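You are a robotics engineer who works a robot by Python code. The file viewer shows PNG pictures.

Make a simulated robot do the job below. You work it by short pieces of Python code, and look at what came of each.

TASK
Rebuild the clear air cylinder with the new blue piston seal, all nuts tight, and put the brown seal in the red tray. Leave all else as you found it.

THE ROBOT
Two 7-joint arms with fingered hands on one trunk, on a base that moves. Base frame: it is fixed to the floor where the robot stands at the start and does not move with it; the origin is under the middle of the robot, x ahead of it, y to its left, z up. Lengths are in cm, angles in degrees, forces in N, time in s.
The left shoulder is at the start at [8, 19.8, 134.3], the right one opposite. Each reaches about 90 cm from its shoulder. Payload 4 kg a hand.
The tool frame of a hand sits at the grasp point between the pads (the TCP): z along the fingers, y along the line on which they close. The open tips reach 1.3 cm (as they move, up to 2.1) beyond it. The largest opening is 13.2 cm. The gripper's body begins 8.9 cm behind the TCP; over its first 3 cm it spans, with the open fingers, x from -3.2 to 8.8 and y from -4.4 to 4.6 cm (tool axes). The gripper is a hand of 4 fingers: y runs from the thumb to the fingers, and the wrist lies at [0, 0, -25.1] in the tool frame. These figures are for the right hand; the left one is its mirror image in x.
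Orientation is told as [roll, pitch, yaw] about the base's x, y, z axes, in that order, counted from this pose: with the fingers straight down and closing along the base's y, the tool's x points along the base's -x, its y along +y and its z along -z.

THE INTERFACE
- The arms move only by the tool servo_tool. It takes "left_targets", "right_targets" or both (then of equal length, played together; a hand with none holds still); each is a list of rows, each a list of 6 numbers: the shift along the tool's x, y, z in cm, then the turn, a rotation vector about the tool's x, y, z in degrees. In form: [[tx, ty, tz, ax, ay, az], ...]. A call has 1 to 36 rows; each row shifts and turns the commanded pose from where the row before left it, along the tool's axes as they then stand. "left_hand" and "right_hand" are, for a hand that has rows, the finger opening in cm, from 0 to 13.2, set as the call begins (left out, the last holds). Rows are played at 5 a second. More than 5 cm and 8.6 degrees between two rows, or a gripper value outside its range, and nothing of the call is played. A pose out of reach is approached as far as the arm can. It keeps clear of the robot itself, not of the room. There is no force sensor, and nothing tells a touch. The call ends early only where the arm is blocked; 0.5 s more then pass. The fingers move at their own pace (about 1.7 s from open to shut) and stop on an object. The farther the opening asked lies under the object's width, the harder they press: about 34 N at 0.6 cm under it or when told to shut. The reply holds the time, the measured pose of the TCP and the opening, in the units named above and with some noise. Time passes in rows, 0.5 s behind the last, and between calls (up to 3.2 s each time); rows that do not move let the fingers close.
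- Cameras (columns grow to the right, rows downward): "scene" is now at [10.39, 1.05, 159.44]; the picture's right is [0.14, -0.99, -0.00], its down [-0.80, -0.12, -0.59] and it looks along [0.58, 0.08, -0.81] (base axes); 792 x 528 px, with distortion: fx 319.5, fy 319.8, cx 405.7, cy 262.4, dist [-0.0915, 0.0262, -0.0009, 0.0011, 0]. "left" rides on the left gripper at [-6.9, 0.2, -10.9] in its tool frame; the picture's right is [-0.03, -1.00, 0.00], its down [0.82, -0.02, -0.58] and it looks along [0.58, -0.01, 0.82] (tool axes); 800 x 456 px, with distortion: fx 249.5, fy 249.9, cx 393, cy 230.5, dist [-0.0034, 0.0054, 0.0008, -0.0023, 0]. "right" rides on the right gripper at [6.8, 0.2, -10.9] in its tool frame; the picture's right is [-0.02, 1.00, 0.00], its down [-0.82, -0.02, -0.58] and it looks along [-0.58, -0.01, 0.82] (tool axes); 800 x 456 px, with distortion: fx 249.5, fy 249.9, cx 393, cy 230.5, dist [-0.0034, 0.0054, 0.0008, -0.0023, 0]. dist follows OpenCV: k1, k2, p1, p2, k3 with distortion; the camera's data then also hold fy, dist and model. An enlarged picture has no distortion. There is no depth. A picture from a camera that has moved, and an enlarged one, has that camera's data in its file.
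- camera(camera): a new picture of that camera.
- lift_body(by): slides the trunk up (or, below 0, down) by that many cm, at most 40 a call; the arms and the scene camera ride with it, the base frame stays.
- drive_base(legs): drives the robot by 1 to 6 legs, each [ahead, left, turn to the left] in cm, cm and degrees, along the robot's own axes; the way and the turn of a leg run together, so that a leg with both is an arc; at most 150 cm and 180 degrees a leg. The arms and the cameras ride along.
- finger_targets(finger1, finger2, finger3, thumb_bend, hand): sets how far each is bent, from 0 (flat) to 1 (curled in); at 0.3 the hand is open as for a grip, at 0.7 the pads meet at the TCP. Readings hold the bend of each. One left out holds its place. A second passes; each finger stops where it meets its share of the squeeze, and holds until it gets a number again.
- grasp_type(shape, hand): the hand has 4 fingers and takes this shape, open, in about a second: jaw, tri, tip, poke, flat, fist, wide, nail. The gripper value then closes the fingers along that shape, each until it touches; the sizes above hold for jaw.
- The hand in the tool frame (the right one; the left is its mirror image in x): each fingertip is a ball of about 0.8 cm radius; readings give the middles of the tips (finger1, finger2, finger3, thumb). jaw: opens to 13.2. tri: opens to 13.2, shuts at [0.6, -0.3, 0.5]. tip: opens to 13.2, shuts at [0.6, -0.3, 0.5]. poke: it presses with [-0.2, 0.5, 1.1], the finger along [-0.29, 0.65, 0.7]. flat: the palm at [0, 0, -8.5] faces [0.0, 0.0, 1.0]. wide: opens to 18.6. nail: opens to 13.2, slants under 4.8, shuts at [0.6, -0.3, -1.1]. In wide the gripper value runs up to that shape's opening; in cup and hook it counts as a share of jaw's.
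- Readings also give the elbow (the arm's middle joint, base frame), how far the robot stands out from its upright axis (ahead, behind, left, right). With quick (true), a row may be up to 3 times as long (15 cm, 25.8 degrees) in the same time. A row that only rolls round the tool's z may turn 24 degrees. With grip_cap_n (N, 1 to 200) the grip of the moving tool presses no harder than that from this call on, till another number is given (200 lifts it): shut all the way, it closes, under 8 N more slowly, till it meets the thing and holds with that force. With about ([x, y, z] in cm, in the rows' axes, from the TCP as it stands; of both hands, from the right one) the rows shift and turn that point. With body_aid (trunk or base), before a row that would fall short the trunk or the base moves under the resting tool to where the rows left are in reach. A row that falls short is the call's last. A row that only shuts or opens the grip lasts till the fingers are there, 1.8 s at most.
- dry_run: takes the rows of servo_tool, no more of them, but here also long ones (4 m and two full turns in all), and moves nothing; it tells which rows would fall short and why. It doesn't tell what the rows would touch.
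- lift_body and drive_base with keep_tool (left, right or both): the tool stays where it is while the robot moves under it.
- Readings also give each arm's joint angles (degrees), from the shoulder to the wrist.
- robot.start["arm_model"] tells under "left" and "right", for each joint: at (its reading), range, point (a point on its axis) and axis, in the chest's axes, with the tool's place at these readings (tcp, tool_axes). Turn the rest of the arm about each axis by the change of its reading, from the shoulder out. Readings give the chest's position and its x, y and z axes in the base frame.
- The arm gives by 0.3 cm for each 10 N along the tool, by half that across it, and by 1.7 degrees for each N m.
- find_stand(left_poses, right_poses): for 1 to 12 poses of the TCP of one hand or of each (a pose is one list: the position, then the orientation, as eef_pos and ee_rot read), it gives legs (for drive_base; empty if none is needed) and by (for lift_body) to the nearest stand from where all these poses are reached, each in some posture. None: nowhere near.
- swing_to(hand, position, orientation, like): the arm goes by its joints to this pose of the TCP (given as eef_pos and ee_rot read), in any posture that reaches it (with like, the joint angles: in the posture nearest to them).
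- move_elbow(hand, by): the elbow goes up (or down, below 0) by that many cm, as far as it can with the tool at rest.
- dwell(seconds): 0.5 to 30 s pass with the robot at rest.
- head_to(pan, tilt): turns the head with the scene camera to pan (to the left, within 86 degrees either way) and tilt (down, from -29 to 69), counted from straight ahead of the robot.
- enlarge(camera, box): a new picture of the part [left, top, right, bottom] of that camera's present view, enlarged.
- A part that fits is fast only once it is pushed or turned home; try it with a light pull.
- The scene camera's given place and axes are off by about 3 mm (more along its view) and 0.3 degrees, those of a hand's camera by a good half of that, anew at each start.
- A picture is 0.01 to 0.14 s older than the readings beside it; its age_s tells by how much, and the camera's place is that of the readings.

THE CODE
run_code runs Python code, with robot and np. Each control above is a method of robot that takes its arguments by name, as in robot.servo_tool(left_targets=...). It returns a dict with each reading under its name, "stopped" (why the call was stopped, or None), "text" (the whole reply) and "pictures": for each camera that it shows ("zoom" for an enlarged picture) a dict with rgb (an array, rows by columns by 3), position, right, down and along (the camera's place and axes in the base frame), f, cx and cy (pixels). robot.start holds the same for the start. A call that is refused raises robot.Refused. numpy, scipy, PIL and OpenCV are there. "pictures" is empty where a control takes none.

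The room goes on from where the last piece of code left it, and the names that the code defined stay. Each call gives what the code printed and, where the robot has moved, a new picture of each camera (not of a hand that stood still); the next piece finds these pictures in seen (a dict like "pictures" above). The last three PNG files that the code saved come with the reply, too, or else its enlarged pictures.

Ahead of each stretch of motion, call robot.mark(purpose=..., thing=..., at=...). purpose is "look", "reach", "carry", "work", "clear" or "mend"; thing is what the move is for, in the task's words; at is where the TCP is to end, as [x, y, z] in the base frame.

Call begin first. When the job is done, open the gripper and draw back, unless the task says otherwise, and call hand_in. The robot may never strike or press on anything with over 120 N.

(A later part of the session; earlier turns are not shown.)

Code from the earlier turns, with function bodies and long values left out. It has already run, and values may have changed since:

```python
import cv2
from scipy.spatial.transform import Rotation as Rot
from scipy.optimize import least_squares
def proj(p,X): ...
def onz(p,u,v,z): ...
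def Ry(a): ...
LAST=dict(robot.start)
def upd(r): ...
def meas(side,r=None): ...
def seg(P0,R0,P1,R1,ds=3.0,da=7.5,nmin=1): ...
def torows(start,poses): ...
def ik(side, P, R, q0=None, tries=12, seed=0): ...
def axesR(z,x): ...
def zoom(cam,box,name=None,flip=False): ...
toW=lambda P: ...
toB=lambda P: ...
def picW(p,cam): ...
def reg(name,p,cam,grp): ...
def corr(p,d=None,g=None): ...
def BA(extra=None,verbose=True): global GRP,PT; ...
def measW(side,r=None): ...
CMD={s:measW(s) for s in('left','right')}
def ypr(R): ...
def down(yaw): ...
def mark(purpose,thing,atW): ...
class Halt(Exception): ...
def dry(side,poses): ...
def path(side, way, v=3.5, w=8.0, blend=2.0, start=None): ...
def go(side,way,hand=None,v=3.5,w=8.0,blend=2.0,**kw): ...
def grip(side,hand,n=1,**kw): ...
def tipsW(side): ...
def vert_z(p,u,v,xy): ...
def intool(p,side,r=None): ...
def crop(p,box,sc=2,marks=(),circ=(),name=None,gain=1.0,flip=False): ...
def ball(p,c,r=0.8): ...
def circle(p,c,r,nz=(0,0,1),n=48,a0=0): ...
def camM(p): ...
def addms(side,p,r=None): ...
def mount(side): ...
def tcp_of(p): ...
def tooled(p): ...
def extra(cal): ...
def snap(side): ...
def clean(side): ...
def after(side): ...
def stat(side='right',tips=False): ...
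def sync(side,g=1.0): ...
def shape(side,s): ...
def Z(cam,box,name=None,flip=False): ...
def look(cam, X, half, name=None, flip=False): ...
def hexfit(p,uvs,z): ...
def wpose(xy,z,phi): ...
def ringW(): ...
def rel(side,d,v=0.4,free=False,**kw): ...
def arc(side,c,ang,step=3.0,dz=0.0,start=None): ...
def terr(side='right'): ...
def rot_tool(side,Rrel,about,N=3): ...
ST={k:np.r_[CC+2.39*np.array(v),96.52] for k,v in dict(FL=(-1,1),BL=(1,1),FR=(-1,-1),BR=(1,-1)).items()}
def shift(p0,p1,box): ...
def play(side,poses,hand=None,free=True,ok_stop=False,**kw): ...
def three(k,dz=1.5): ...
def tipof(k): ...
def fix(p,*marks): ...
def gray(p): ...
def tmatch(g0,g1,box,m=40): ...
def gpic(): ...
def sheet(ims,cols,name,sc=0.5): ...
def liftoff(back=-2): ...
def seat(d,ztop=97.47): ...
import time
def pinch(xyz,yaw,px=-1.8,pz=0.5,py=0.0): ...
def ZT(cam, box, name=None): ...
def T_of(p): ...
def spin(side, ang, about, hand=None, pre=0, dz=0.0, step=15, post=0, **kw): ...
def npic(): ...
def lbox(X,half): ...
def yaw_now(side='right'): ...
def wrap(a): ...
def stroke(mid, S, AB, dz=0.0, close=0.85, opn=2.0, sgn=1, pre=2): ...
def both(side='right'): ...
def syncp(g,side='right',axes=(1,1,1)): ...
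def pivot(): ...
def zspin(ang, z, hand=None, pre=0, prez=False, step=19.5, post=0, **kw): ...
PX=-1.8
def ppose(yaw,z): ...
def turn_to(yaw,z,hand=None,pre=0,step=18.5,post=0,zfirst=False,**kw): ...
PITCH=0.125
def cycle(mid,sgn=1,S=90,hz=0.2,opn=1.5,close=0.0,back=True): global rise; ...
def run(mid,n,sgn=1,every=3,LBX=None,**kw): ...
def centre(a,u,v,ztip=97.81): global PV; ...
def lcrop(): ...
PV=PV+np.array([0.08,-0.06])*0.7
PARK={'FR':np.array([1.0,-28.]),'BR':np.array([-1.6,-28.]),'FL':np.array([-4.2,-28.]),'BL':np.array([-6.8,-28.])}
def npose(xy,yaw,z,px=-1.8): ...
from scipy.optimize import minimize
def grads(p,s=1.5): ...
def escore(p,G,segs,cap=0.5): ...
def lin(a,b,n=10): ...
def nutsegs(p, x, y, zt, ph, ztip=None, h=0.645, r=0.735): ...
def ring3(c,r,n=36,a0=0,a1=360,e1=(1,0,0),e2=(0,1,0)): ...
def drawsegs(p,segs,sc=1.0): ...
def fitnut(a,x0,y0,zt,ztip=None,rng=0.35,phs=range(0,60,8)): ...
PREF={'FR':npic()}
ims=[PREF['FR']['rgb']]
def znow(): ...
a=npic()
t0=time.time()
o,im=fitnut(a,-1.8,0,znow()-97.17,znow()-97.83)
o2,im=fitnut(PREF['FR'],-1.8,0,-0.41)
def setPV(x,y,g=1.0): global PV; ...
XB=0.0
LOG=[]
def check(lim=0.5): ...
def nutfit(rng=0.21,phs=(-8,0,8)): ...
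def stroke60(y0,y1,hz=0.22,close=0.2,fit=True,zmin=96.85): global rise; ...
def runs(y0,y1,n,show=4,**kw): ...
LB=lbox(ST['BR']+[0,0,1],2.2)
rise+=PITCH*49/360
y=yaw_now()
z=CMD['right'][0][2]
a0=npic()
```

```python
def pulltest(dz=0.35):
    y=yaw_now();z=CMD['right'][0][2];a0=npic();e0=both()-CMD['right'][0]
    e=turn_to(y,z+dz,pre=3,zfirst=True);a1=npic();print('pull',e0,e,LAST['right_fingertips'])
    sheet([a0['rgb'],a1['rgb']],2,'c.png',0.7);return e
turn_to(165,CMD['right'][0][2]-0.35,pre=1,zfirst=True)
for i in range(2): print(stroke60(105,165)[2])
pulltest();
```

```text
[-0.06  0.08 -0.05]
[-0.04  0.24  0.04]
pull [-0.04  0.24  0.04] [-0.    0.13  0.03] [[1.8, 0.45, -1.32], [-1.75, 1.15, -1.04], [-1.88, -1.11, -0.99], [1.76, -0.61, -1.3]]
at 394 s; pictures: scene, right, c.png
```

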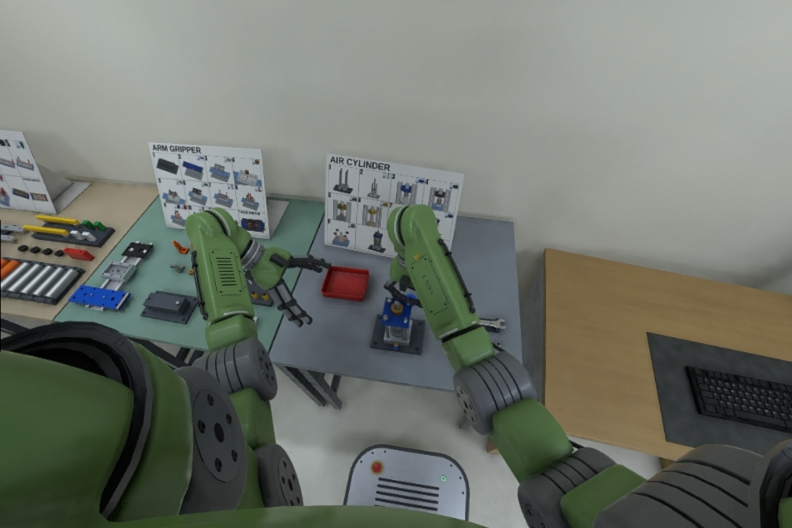

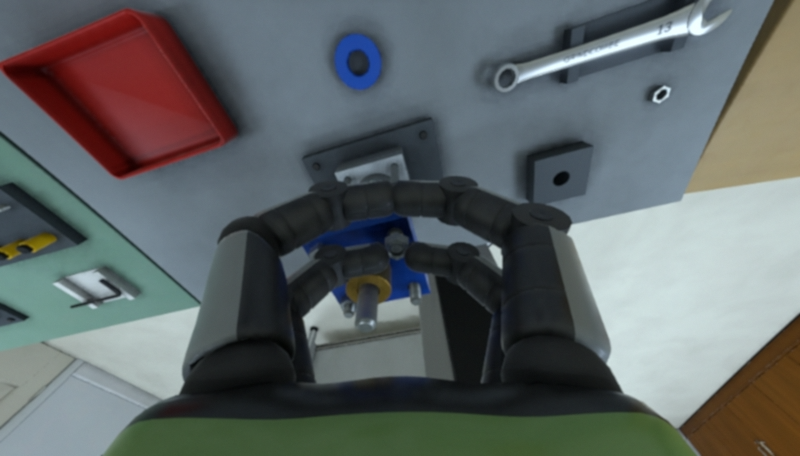

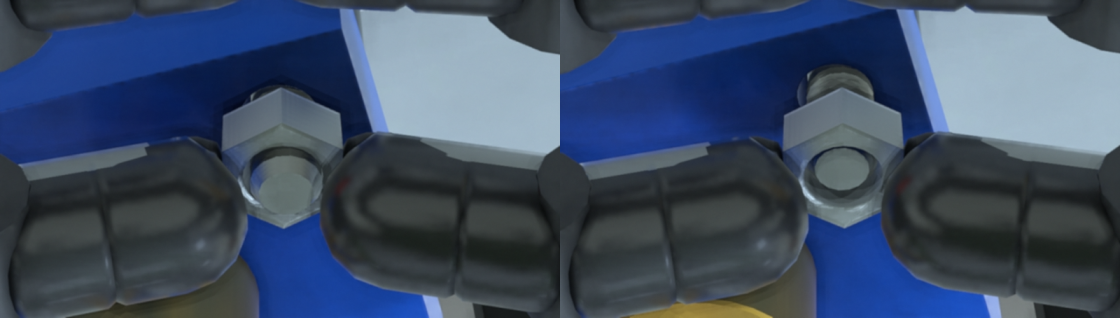

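```python
def park(k,via,yaw=0,px=-1.8,zt=82.1):
    mark('carry','nut',npose(PARK[k],yaw,zt,px)[0])
    y=yaw_now();z=CMD['right'][0][2]
    ps=[ppose(y,z+d) for d in(.2,.5,.9,1.4)]
    ps+=path('right',[ppose(y,z+2.6)]+via+[npose(PARK[k],yaw,88,px),npose(PARK[k],yaw,82.7,px)],v=3.5,w=8.4,blend=1.5,start=ps[-1])
    play('right',ps);a0=npic()
    play('right',[npose(PARK[k],yaw,z,px) for z in(82.35,zt)],free=False);stat()
    grip('right',1.5);PREF[k]=npic();PZ[k]=(both(),CMD['right'][0].copy());return [a0['rgb'],PREF[k]['rgb']]
PZ={}
ims=park('BR',[npose((3,-14),100,98.5)])
mark('reach','nut',npose(ST['FL'],-64,96.85)[0])
go('right',[npose(PARK['BR'],0,86),npose((-7,-12),-20,100.5),npose((-6,0),-55,101),npose(ST['FL']+[.05,.1,0],-64,99.5),npose(ST['FL']+[.05,.1,0],-64,98.0)],v=3.5,w=8.4);stat('right',True)
rise=0.02;o,im=nutfit(0.35,range(-24,30,8));print(o);sheet(ims+[im],2,'a.png',0.7)
```

```text
right t 400.2 pos [ -3.3  -27.89  82.05] rpy [ 0.23 -0.45 -0.26] err [ 0.1   0.11 -0.05] [ 0.23 -0.45 -0.26] open 0.08 j [  0.  -7.  13.  90. 140. 118.  50.] trunk 140.61 stop None
right t 404.8 pos [-3.16  3.83 98.01] rpy [ -0.17   0.17 -63.83] err [-0.06 -0.01  0.01] [0.06 0.17 0.13] open 1.47 j [-43.  14.  27.  75. 114. 156. 130.] trunk 139.84 stop None
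  tips [[1.82, 1.47, -1.13], [-1.83, 1.65, -1.06], [-1.76, -1.64, -1.04], [1.78, -1.58, -1.11]] [0.71, 0.71, 0.71, 0.55]
(np.float64(0.686113983578096), np.float64(-1.8505582468085022), np.float64(0.165392133798363), np.float64(1.5578957275508232))
at 405 s; pictures: scene, right, a.png
```

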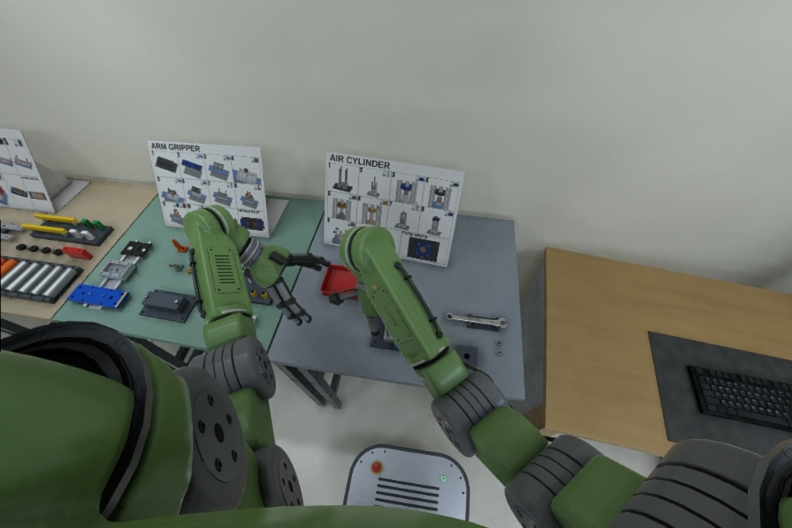

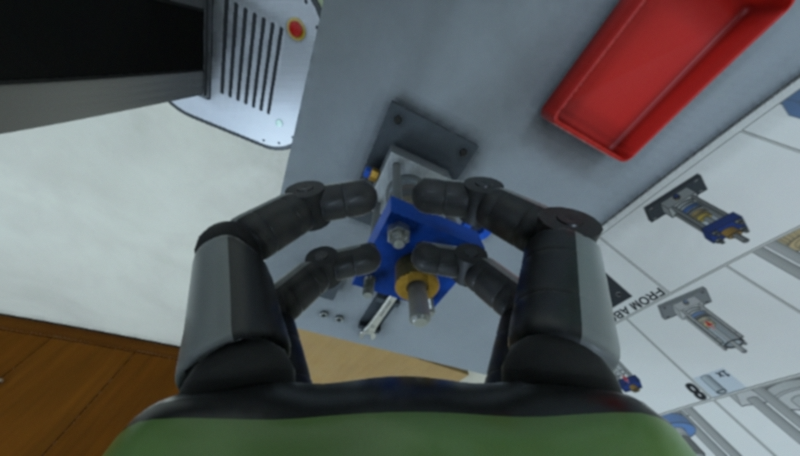

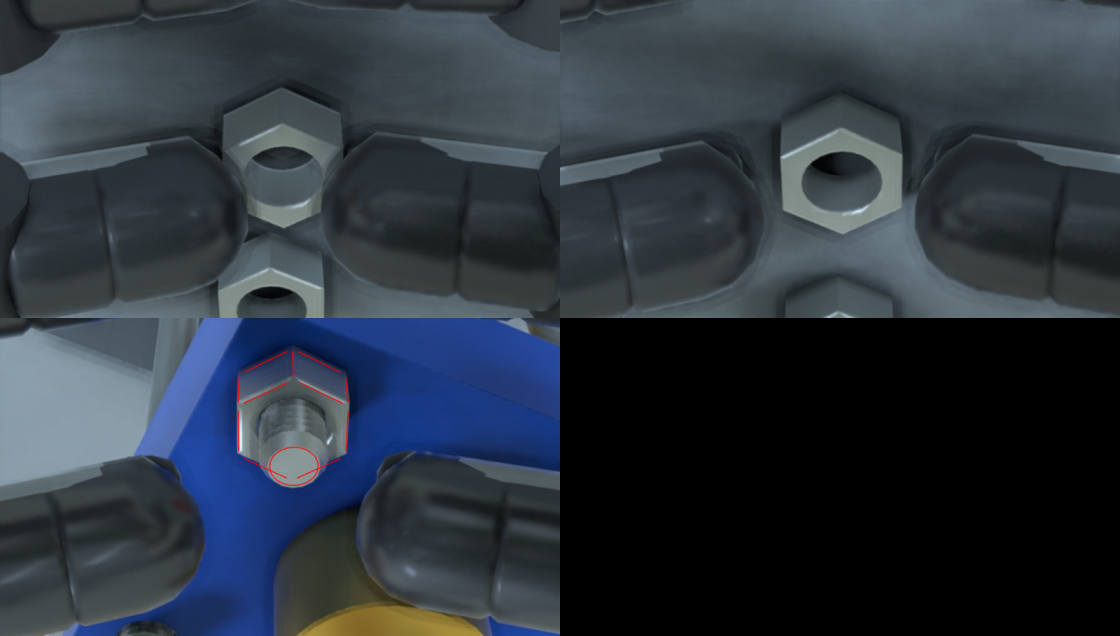

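```python
setPV(o[1],o[2]);LB=lbox(ST['FL']+[0,0,1],2.2)
mark('work','nut',ppose(-64,96.85)[0])
turn_to(-65,96.87,pre=3,zfirst=True)
rise+=PITCH*50/360;turn_to(-15,96.87,hand=0.2,pre=3,step=17)
runs(-75,-15,23,show=3)
pulltest();
```

```text
0 [ 0.69 -1.91 -0.07 -0.51] [-0.06  0.11  0.01] [ 1.16 -1.17]
1 [ 0.68 -1.69 -0.   -0.75] [0.01 0.03 0.  ] [ 1.05 -1.28]
2 [ 0.66 -1.91 -0.06 -0.13] [-0.16  0.18  0.14] [ 1.12 -1.16]
3 [ 0.65 -1.76 -0.02 -0.31] [-0.04  0.06 -0.01] [ 1.08 -1.18]
4 [ 0.66 -1.79 -0.05 -0.32] [-0.03  0.1   0.07] [ 1.17 -1.2 ]
5 [ 0.65 -1.9   0.02 -0.48] [-0.08  0.    0.04] [ 1.19 -1.05]
6 [ 0.68 -1.71 -0.05 -0.61] [-0.02 -0.03  0.07] [ 1.24 -1.25]
7 [ 0.65 -1.82  0.04 -0.54] [-0.08  0.09 -0.01] [ 1.22 -1.23]
8 [ 0.68 -1.73  0.01 -0.15] [-0.16  0.09  0.07] [ 1.17 -1.1 ]
9 [ 0.7  -1.75 -0.03 -0.47] [0.02 0.06 0.03] [ 1.12 -1.18]
10 [ 0.68 -1.79 -0.04 -0.07] [-0.07  0.07  0.07] [ 1.21 -1.19]
11 [ 0.69 -1.86  0.01 -1.23] [-0.1   0.05 -0.02] [ 1.21 -1.28]
12 [ 0.7  -1.84 -0.05 -1.32] [-0.11  0.08  0.01] [ 1.18 -1.22]
13 [ 0.69 -1.85  0.01 -0.82] [-0.01  0.06  0.08] [ 1.25 -1.12]
14 [ 0.74 -1.72  0.02  0.15] [ 0.04 -0.04  0.05] [ 1.24 -1.11]
15 [ 0.69 -1.81  0.01  0.21] [-0.06  0.1  -0.01] [ 1.13 -1.25]
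16 [ 0.7  -1.84 -0.05 -1.13] [0.04 0.07 0.1 ] [ 1.19 -1.26]
17 [ 0.71 -1.68 -0.1   0.1 ] [0.03 0.   0.06] [ 1.22 -1.11]
18 [ 0.72 -1.71  0.07  0.1 ] [ 0.02 -0.01  0.04] [ 1.2 -1.2]
19 [ 0.71 -1.81  0.02 -0.33] [-0.06  0.08  0.05] [ 1.17 -1.13]
20 [ 0.69 -1.84 -0.02 -0.36] [-0.05  0.01  0.04] [ 1.18 -1.07]
21 [ 0.68 -1.9  -0.03 -0.15] [-0.01  0.14  0.07] [ 1.2  -1.16]
22 [ 0.69 -1.76 -0.01 -0.25] [ 0.05  0.04 -0.03] [ 1.24 -1.08]
rise 0.517 t 508.5 trunk 140.31 [-2.28  2.22]
pull [ 0.05  0.04 -0.03] [-0.01 -0.03 -0.1 ] [[1.73, 0.34, -1.22], [-1.79, 1.24, -1.13], [-1.82, -1.11, -0.92], [1.79, -0.58, -1.11]]
at 510 s; pictures: scene, right, a.png, b.png, c.png
```

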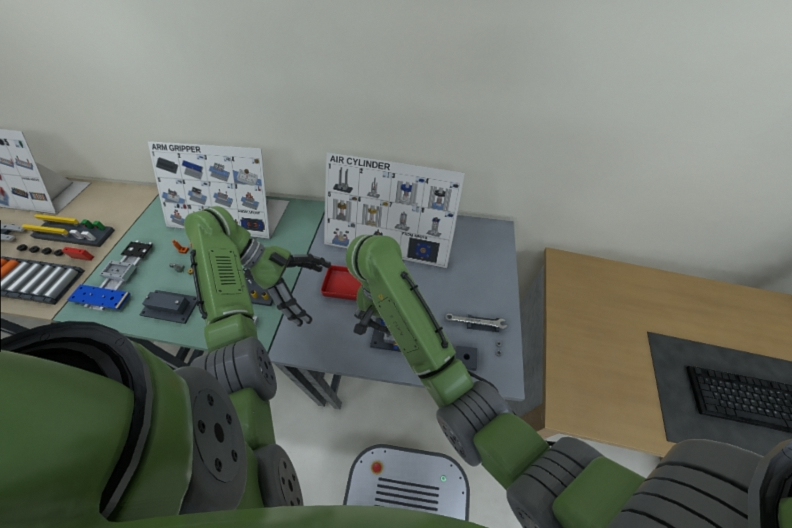

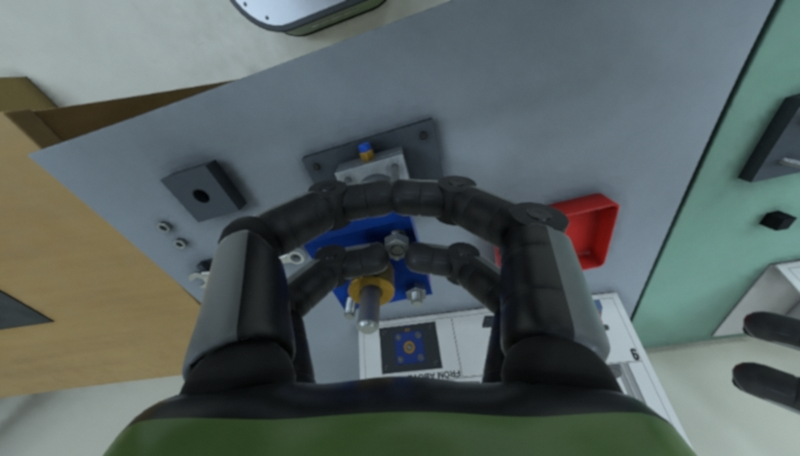

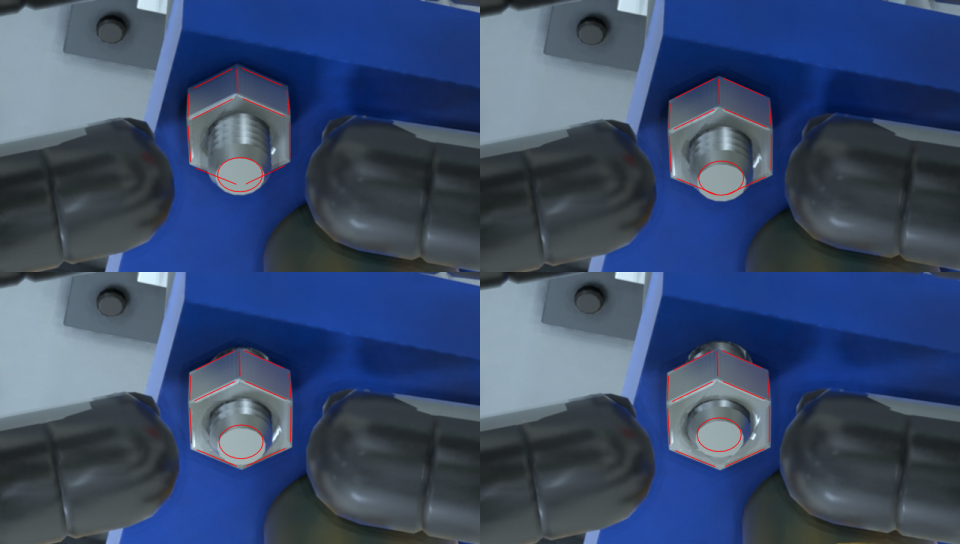

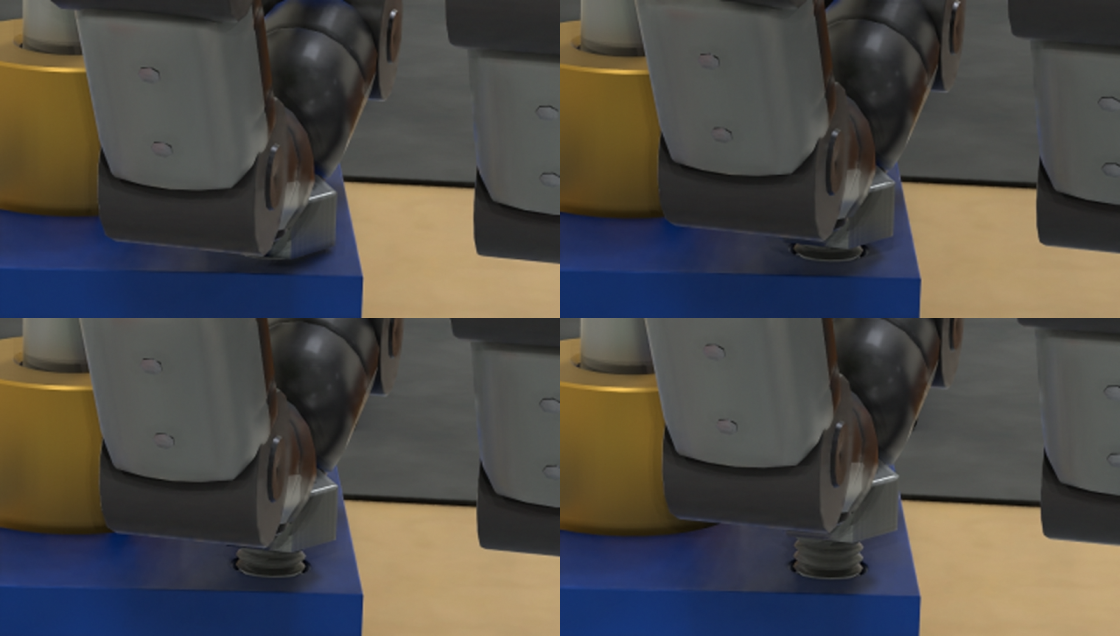

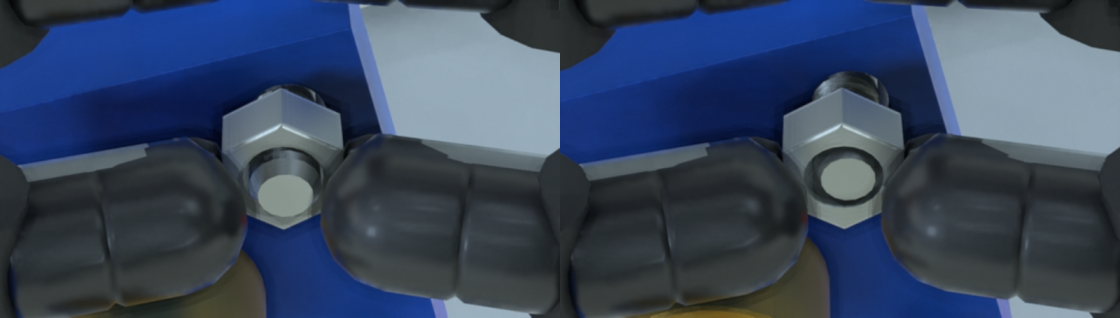

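```python
ims=park('FL',[npose((-6.5,-1),-10,100),npose((-6,-14),0,97)]);sheet(ims,2,'a.png',0.7)
way=[npose(PARK['FL'],0,86),npose((4,-13),100,100),npose((6.5,-1),175,101),npose(ST['BL']+[.05,.1,0],190,99.5),npose(ST['BL']+[.05,.1,0],190,98.0)]
pp=path('right',way,3.5,8.4);print(len(pp))
rows=torows(CMD['right'],way+[npose(ST['BL'],183,96.85),npose(ST['BL'],243,96.85)])
print(robot.dry_run(right_targets=rows)['text'])
```

```text
right t 514.7 pos [ -6.01 -28.06  82.15] rpy [ 0.24 -0.14 -0.05] err [-0.01 -0.06  0.05] [ 0.24 -0.14 -0.05] open 0.0 j [  0. -16.  23.  89. 141. 117.  50.] trunk 140.41 stop None
27
every row is in reach
right fingertips at the last pose, as now bent (base frame): [[68.3, 8.6, 98.0], [65.3, 6.6, 98.0], [63.6, 9.3, 98.0], [66.7, 11.2, 98.0]]
at 516 s; pictures: scene, right, a.png
```

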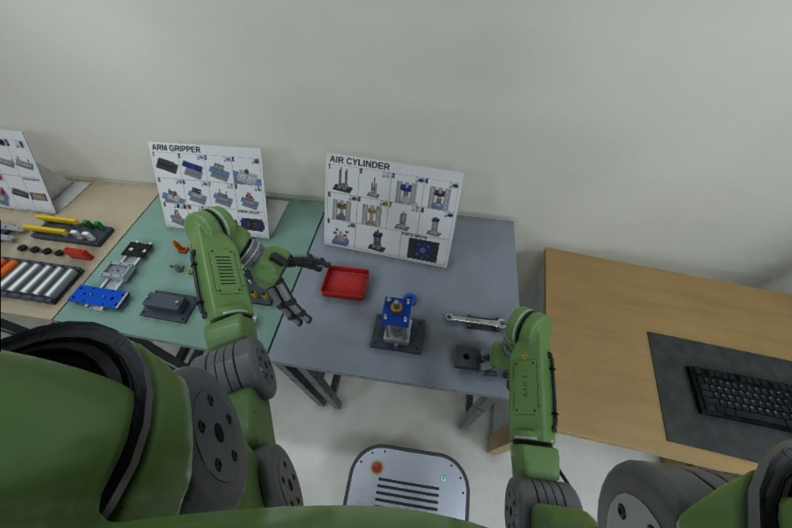

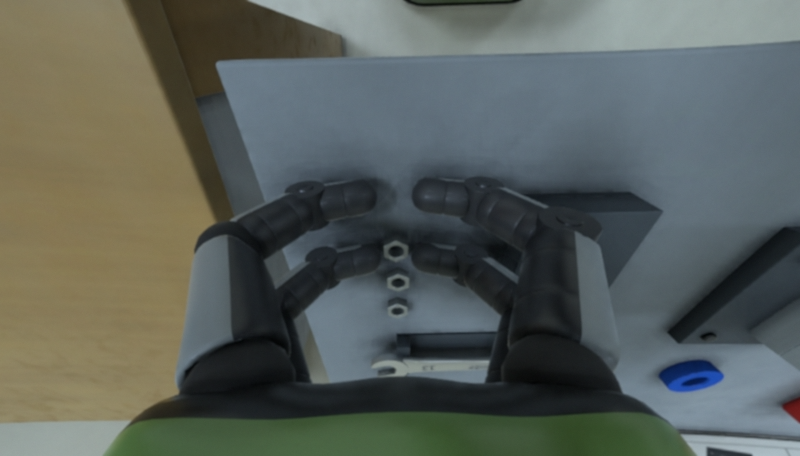

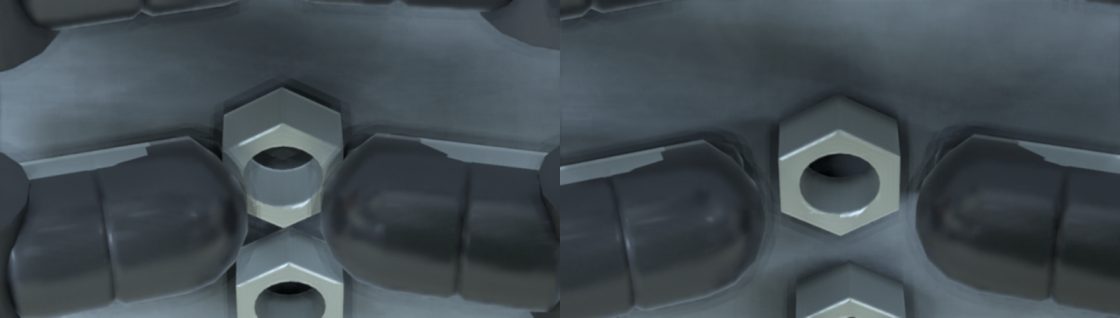

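```python
mark('reach','nut',npose(ST['BL'],183,96.85)[0])
play('right',pp);stat('right',True);print(LAST.get("right joints allow a turn about the tool's z of"))
rise=0.02;o,im=nutfit(0.35,range(-32,30,8));print(o);sheet([im],1,'a.png',1)
```

```text
right t 521.6 pos [ 4.2   2.35 98.04] rpy [   0.16   -0.12 -169.87] err [-0.04 -0.14  0.03] [-0.13  0.07  0.09] open 1.44 j [ -36.   15.   51.   36.  134.  128. -110.] trunk 140.28 stop None
  tips [[1.85, 1.52, -1.05], [-1.81, 1.63, -1.07], [-1.81, -1.58, -1.07], [1.83, -1.62, -1.07]] [0.71, 0.71, 0.71, 0.55]
[290.0, -70.0]
(np.float64(0.7125213353811249), np.float64(-1.768986931946835), np.float64(-0.03785893589399108), np.float64(19.18674184282898))
at 522 s; pictures: scene, right, a.png
```

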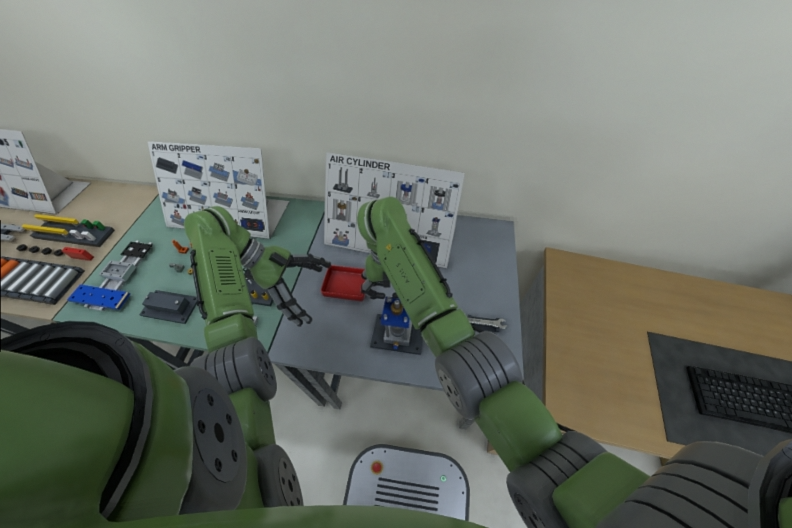

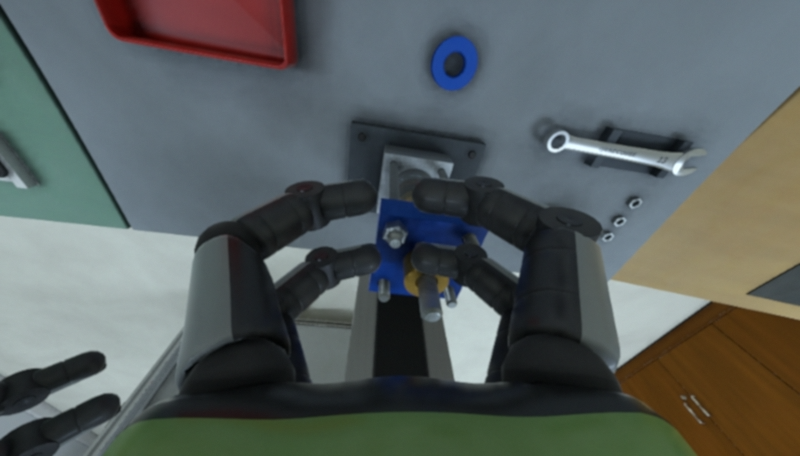

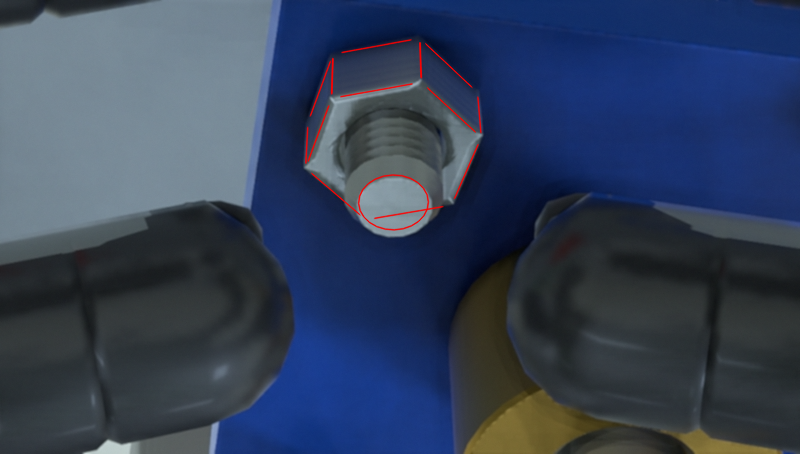

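```python
setPV(o[1],o[2]);LB=lbox(ST['BL']+[0,0,1],2.2)
mark('work','nut',ppose(184,96.85)[0])
turn_to(184,96.87,pre=0,step=2.1)
rise+=PITCH*73/360;turn_to(244,96.87,hand=0.2,pre=3,step=20.1);stat('right',True)
runs(184,244,23,show=3)
pulltest();
```

```text
right t 524.9 pos [ 3.28  3.9  97.02] rpy [   0.18   -0.24 -116.01] err [0.   0.05 0.15] [-0.29 -0.06 -0.01] open 0.0 j [ -38.   14.   55.   29.  138.  122. -158.] trunk 140.35 stop None
  tips [[1.77, 0.38, -1.18], [-1.83, 0.91, -1.23], [-1.76, -0.92, -1.27], [1.73, -0.45, -1.21]] [0.77, 0.74, 0.75, 0.87]
0 [ 0.66 -1.77 -0.02  2.12] [-0.06  0.06  0.12] [ 1.24 -1.13]
1 [ 0.68 -1.76  0.03 -0.58] [0.03 0.01 0.02] [ 1.2  -1.21]
2 [ 0.66 -1.84  0.03 -0.43] [ 0.02  0.03 -0.04] [ 1.21 -1.25]
3 [ 0.66 -1.76 -0.03 -0.12] [0.04 0.09 0.01] [ 1.16 -1.21]
4 [ 0.66 -1.78  0.03 -0.  ] [0.01 0.05 0.05] [ 1.18 -1.07]
5 [ 0.69 -1.87 -0.03 -1.12] [ 0.06  0.05 -0.01] [ 1.13 -1.22]
6 [ 0.67 -1.81 -0.07 -0.79] [-0.01 -0.05  0.07] [ 1.24 -1.22]
7 [ 0.7  -1.69 -0.05 -1.17] [-0.1  -0.07  0.05] [ 1.18 -1.1 ]
8 [ 0.69 -1.79 -0.02 -0.39] [ 0.02 -0.04 -0.06] [ 1.21 -1.12]
9 [ 0.7  -1.82  0.04 -0.34] [-0.05  0.11  0.02] [ 1.22 -1.15]
10 [ 0.71 -1.73 -0.01  0.03] [-0.05  0.03 -0.08] [ 1.23 -1.14]
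11 [ 0.73 -1.83  0.03 -0.07] [-0.07  0.05 -0.02] [ 1.14 -1.16]
12 [ 0.76 -1.76  0.07  0.08] [-0.15  0.05 -0.05] [ 1.23 -1.15]
13 [ 0.75 -1.81 -0.07 -0.3 ] [-0.07  0.04  0.01] [ 1.2  -1.15]
14 [ 0.74 -1.79 -0.06 -0.2 ] [-0.12  0.05  0.05] [ 1.26 -1.14]
15 [ 0.74 -1.78  0.03 -0.07] [-0.08  0.01  0.07] [ 1.19 -1.09]
16 [ 0.75 -1.75  0.02 -0.15] [-0.12 -0.06  0.04] [ 1.23 -1.26]
17 [ 0.74 -1.74 -0.03 -0.05] [-0.09 -0.04  0.06] [ 1.13 -1.19]
18 [ 0.76 -1.77  0.05 -0.37] [-0.13 -0.06  0.1 ] [ 1.22 -1.13]
19 [ 0.74 -1.8  -0.01 -0.13] [-0.04  0.06 -0.02] [ 1.07 -1.19]
20 [ 0.74 -1.78 -0.03 -0.42] [-0.17  0.05  0.03] [ 1.21 -1.13]
21 [ 0.74 -1.83  0.04 -0.05] [-0.15  0.05  0.13] [ 0.96 -0.87]
22 [ 0.72 -1.83  0.02  0.12] [-0.04  0.07 -0.05] [ 1.22 -1.13]
rise 0.525 t 623.3 trunk 140.67 [2.61 2.25]
pull [-0.04  0.07 -0.05] [-0.11  0.02 -0.21] [[1.78, 0.33, -1.36], [-1.85, 1.22, -1.0], [-1.79, -1.13, -1.0], [1.79, -0.59, -1.32]]
at 624 s; pictures: scene, right, a.png, b.png, c.png
```

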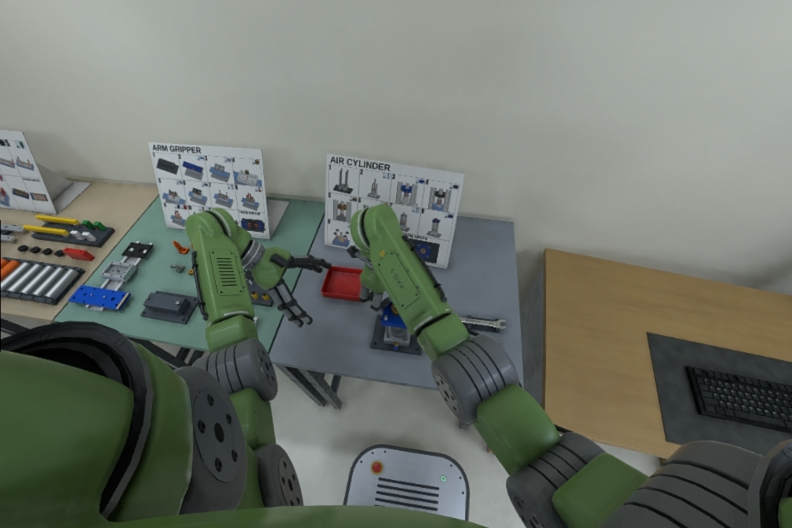

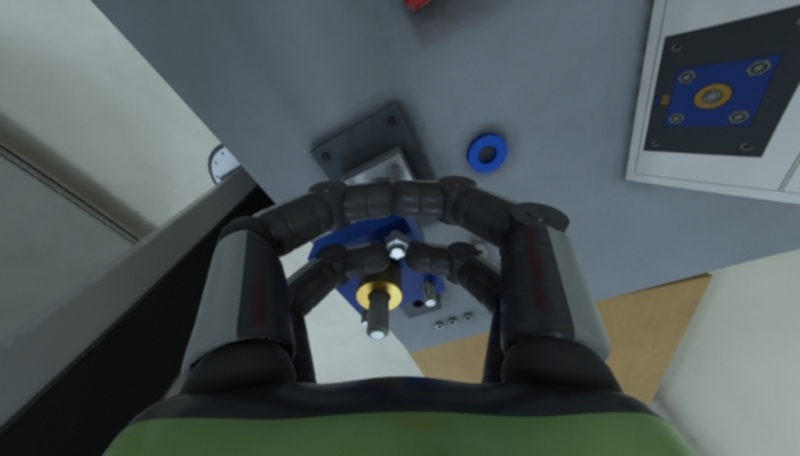

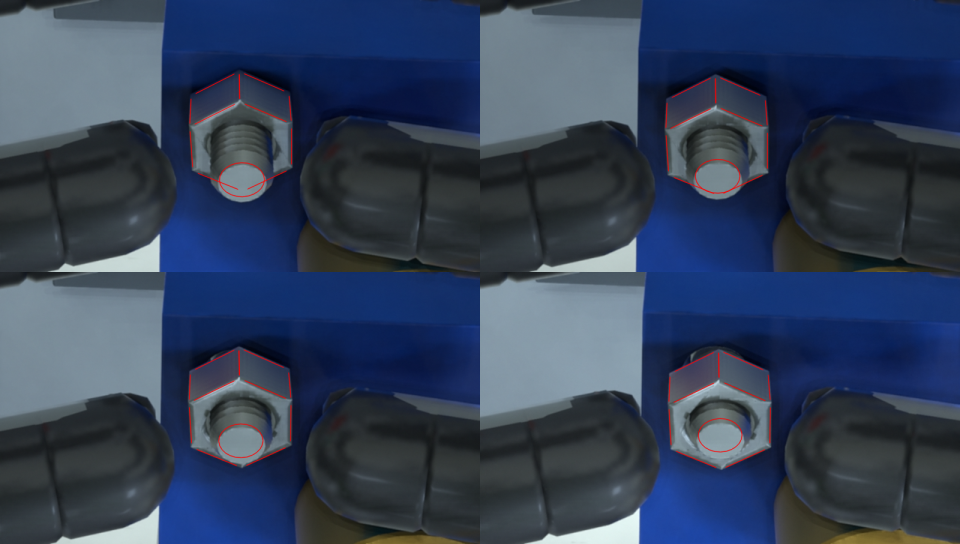

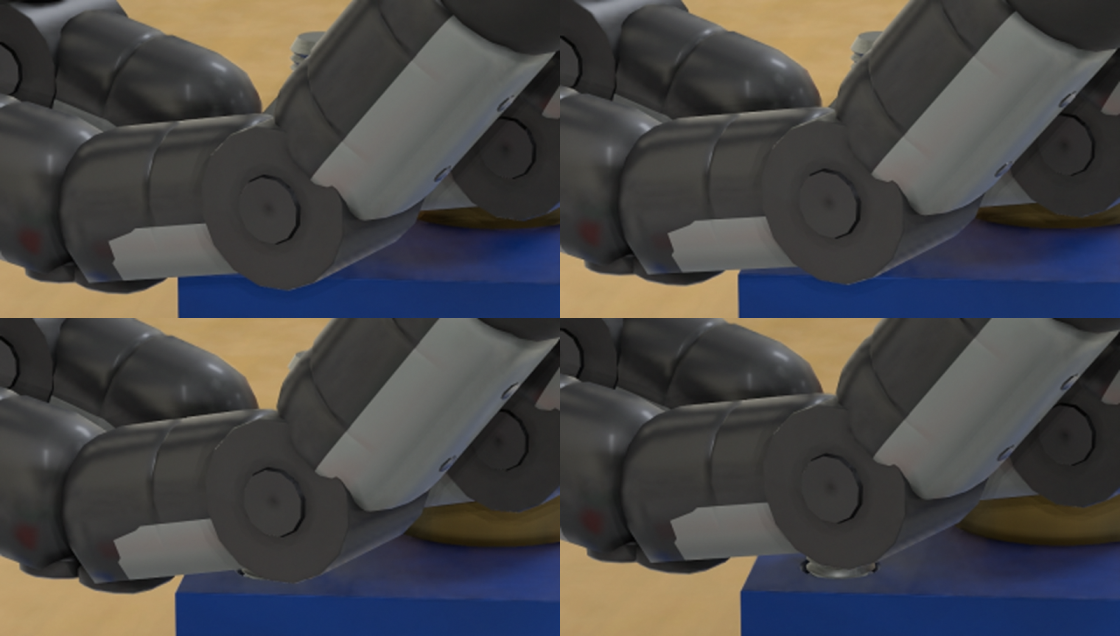

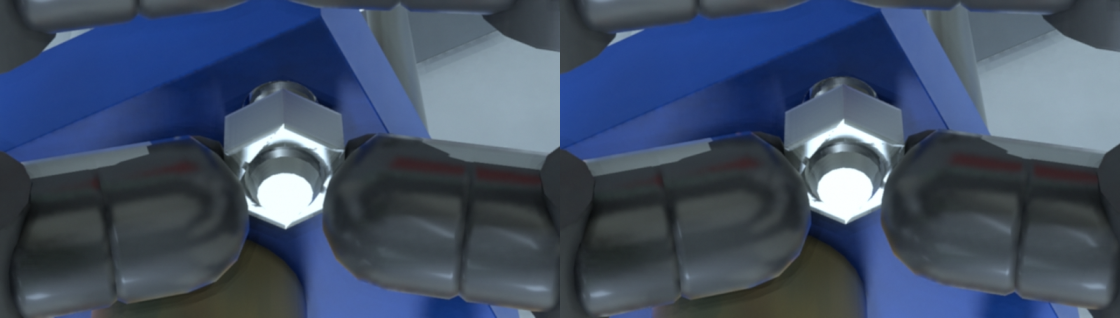

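```python
turn_to(244,CMD['right'][0][2]-0.35,pre=1,zfirst=True);rise=0.48
print(stroke60(184,244,hz=0.18)[2],LAST['right_fingertips'])
pulltest();
```

```text
[-0.06  0.03  0.  ] [[1.83, 0.46, -1.31], [-1.81, 1.2, -1.1], [-1.79, -1.21, -1.12], [1.84, -0.48, -1.31]]
pull [-0.06  0.03  0.  ] [ 0.02  0.09 -0.22] [[1.83, 0.46, -1.31], [-1.77, 1.25, -0.96], [-1.8, -1.22, -0.95], [1.84, -0.48, -1.31]]
at 630 s; pictures: scene, c.png
```

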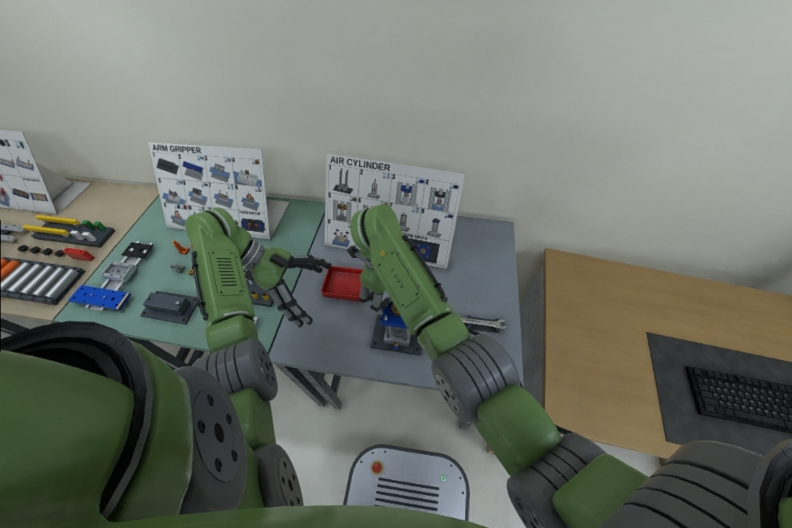

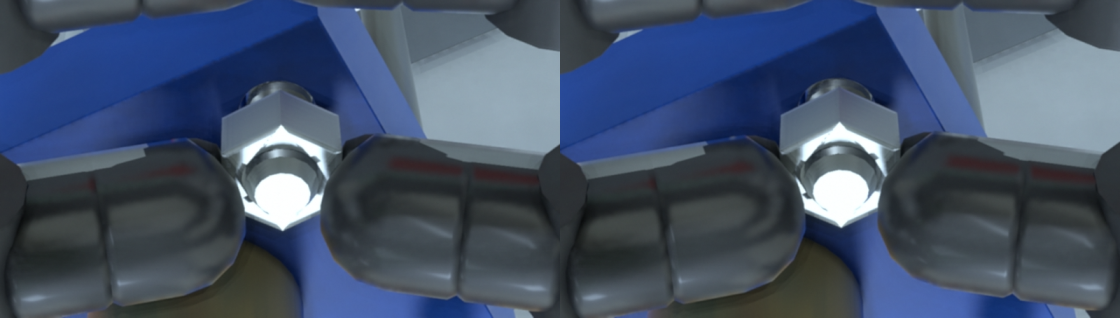

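```python
turn_to(244,CMD['right'][0][2]-0.35,pre=1,zfirst=True);rise=0.48
for i in range(2): print(stroke60(184,244,hz=0.18)[2],LAST['right_fingertips'])
pulltest();
```

```text
[-0.1  -0.03  0.06] [[1.77, 0.45, -1.18], [-1.83, 1.24, -1.08], [-1.78, -1.24, -1.1], [1.75, -0.67, -1.16]]
[-0.09  0.    0.16] [[1.82, 0.45, -1.16], [-1.84, 1.07, -0.92], [-1.72, -1.23, -0.98], [1.81, -0.64, -1.25]]
pull [-0.09  0.    0.16] [-0.06  0.04 -0.01] [[1.8, 0.4, -1.22], [-1.84, 1.07, -0.92], [-1.72, -1.23, -0.98], [1.84, -0.53, -1.23]]
at 640 s; pictures: scene, c.png
```

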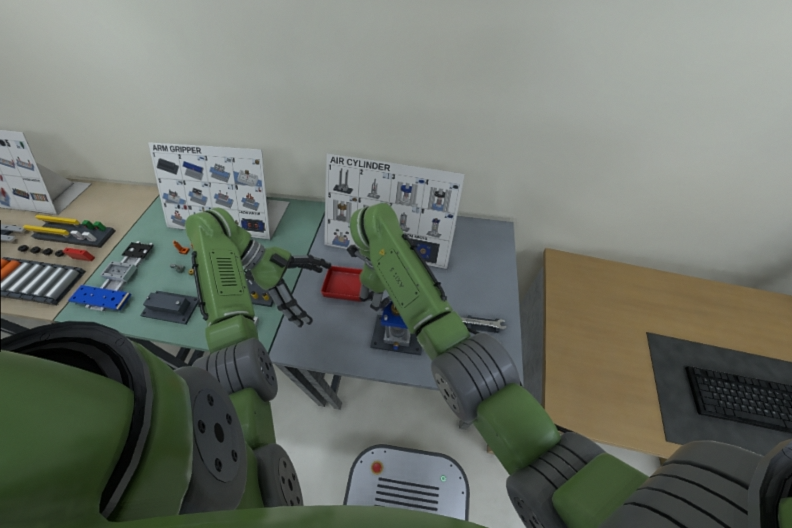

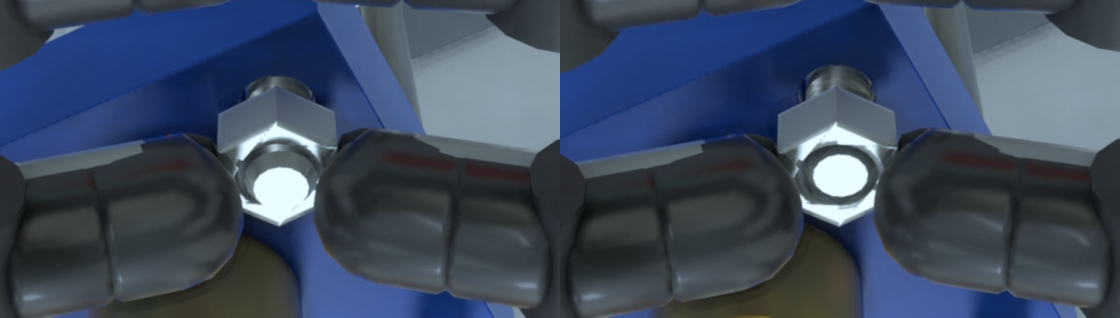

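```python
ims=park('BL',[npose((6.5,-1),190,100.5),npose((3,-14),95,98)]);sheet(ims,2,'a.png',0.7)
CH=np.array([0.14,-0.15])
mark('reach','cap',[CH[0],CH[1],96.2])
go('right',[npose(PARK['BL'],0,86),(np.array([-4,-14,103.]),down(0))],v=3.5,blend=1.5)
shape('right','jaw')
go('right',[(np.r_[CH-[0,2],105.],down(0)),(np.r_[CH,102.],down(0)),(np.r_[CH,96.2],down(0))],hand=8.6,v=2.5);stat('right',True)
a=ZT('right',[270,160,530,320],'b.png');b=look('left',np.array([0,0,96.]),7,'c.png',True)
```

```text
right t 649.6 pos [ -8.56 -28.04  82.28] rpy [ 0.2  -0.4  -0.08] err [ 0.04 -0.04  0.18] [ 0.2  -0.4  -0.08] open 0.01 j [  0. -17.  15.  99. 140. 120.  49.] trunk 140.1 stop None
right t 657.0 pos [ 0.15 -0.11 96.17] rpy [ 0.17 -0.22 -0.1 ] err [ 0.01  0.03 -0.02] [ 0.13 -0.16 -0.08] open 8.38 j [-36.  10.  34.  69. 121. 146.  68.] trunk 139.4 stop None
  tips [[1.83, 5.11, 0.65], [-1.79, 5.03, 0.45], [-1.81, -5.06, 0.56], [1.76, -4.97, 0.5]] [0.44, 0.44, 0.44, 0.45]
at 657 s; pictures: scene, right, a.png, b.png, c.png
```

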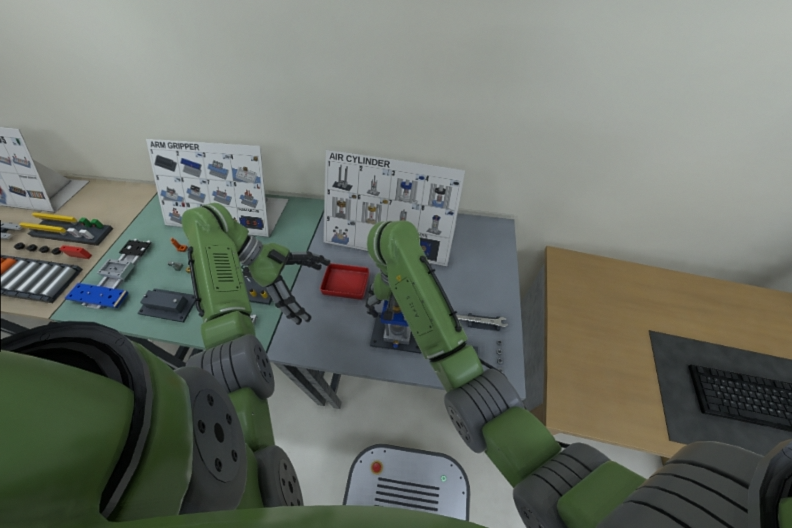

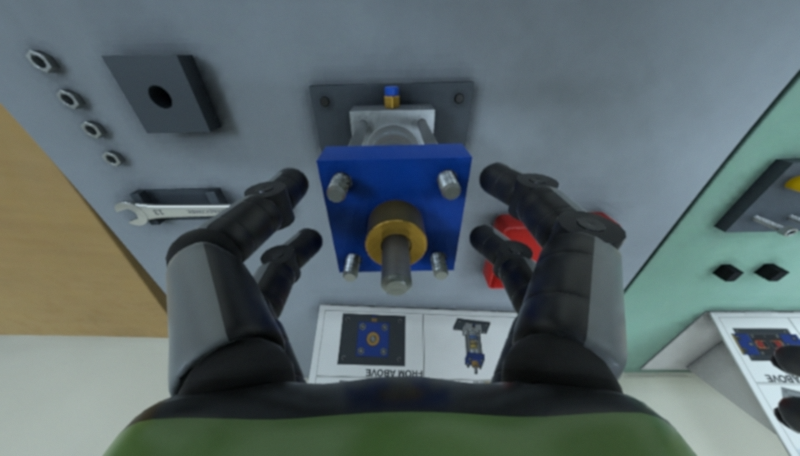

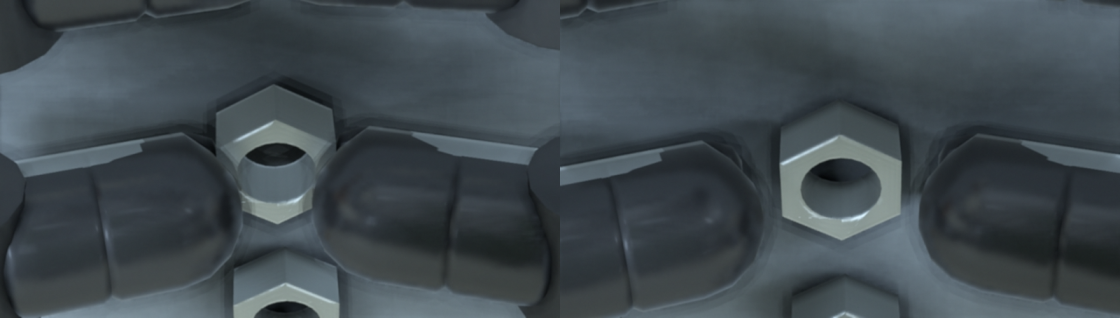

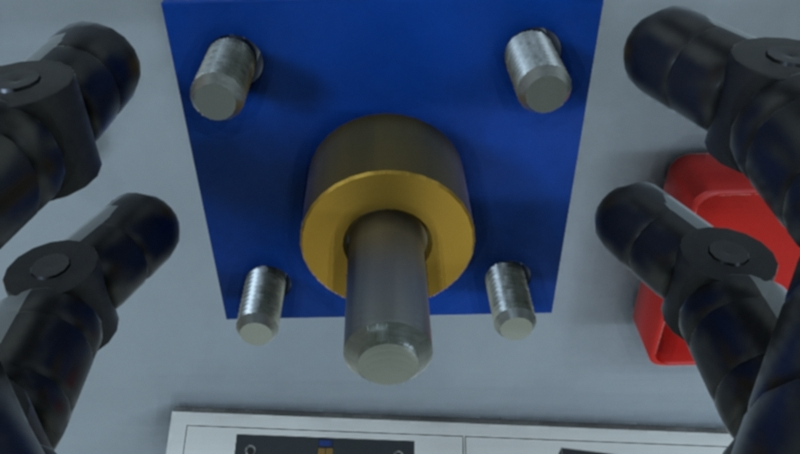

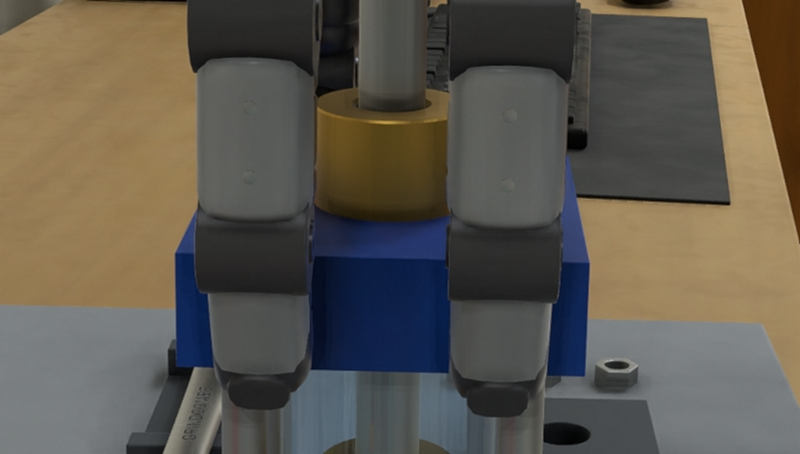

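```python
def pnp(p,pts,uvs,x0=None):
    # pose of the table frame in the tool frame -> returns TCP pose in table frame
    P,R=CMD[p['cam']];pts=np.array(pts,float);uvs=np.array(uvs,float)
    def f(v):
        Rr=Rot.from_rotvec(np.radians(v[3:])).as_matrix()@R;return np.r_[(proj(p,(pts-P-v[:3])@Rr)-uvs).ravel()/1.5,v[3:]/0.25]
    s=least_squares(f,np.zeros(6));return s.x,np.round(s.fun[:-3]*1.5,1)
print(pnp(a,[tipof(k) for k in('FR','FL','BR','BL')],[(215,101),(544,93),(256,333),(516,329)]))
print(onz(a,387,364,96.2-100.7))
grip('right',5.9);stat('right',True);CAPG=(CMD['right'][0].copy(),CMD['right'][1].copy());CAPREF=ZT('right',[270,130,530,320],'a.png')
mark('carry','cap',[-3.5,-12,83.5])
rel('right',[0,0,1.2],v=0.3);stat('right',True)
b=look('left',np.array([0,0,93.]),11,'c.png',True);ZT('right',[270,130,530,320],'b.png');
```

```text
(array([-0.18, -0.09, -0.12, -0.04,  0.02, -0.  ]), array([-0.1, -0.1,  0.3,  0.2,  0.1,  0.4, -0.3, -0.6]))
[-0.27  0.   -4.5 ]
right t 658.3 pos [ 0.16 -0.12 96.13] rpy [ 0.13 -0.23 -0.11] err [ 0.02  0.02 -0.06] [ 0.09 -0.17 -0.08] open 6.18 j [-37.  10.  34.  69. 121. 146.  68.] trunk 139.4 stop None
  tips [[1.81, 3.87, 0.6], [-1.86, 3.92, 0.47], [-1.83, -3.82, 0.51], [1.84, -3.92, 0.46]] [0.51, 0.52, 0.51, 0.51]
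right t 659.5 pos [ 0.12 -0.05 97.3 ] rpy [ 0.05 -0.19 -0.03] err [-0.02  0.09 -0.09] [ 0.   -0.14  0.  ] open 6.24 j [-36.  10.  36.  68. 119. 149.  65.] trunk 139.39 stop None
  tips [[1.81, 3.87, 0.6], [-1.86, 3.92, 0.47], [-1.83, -3.82, 0.51], [1.84, -3.92, 0.46]] [0.51, 0.51, 0.51, 0.51]
at 660 s; pictures: scene, right, a.png, c.png, b.png
```

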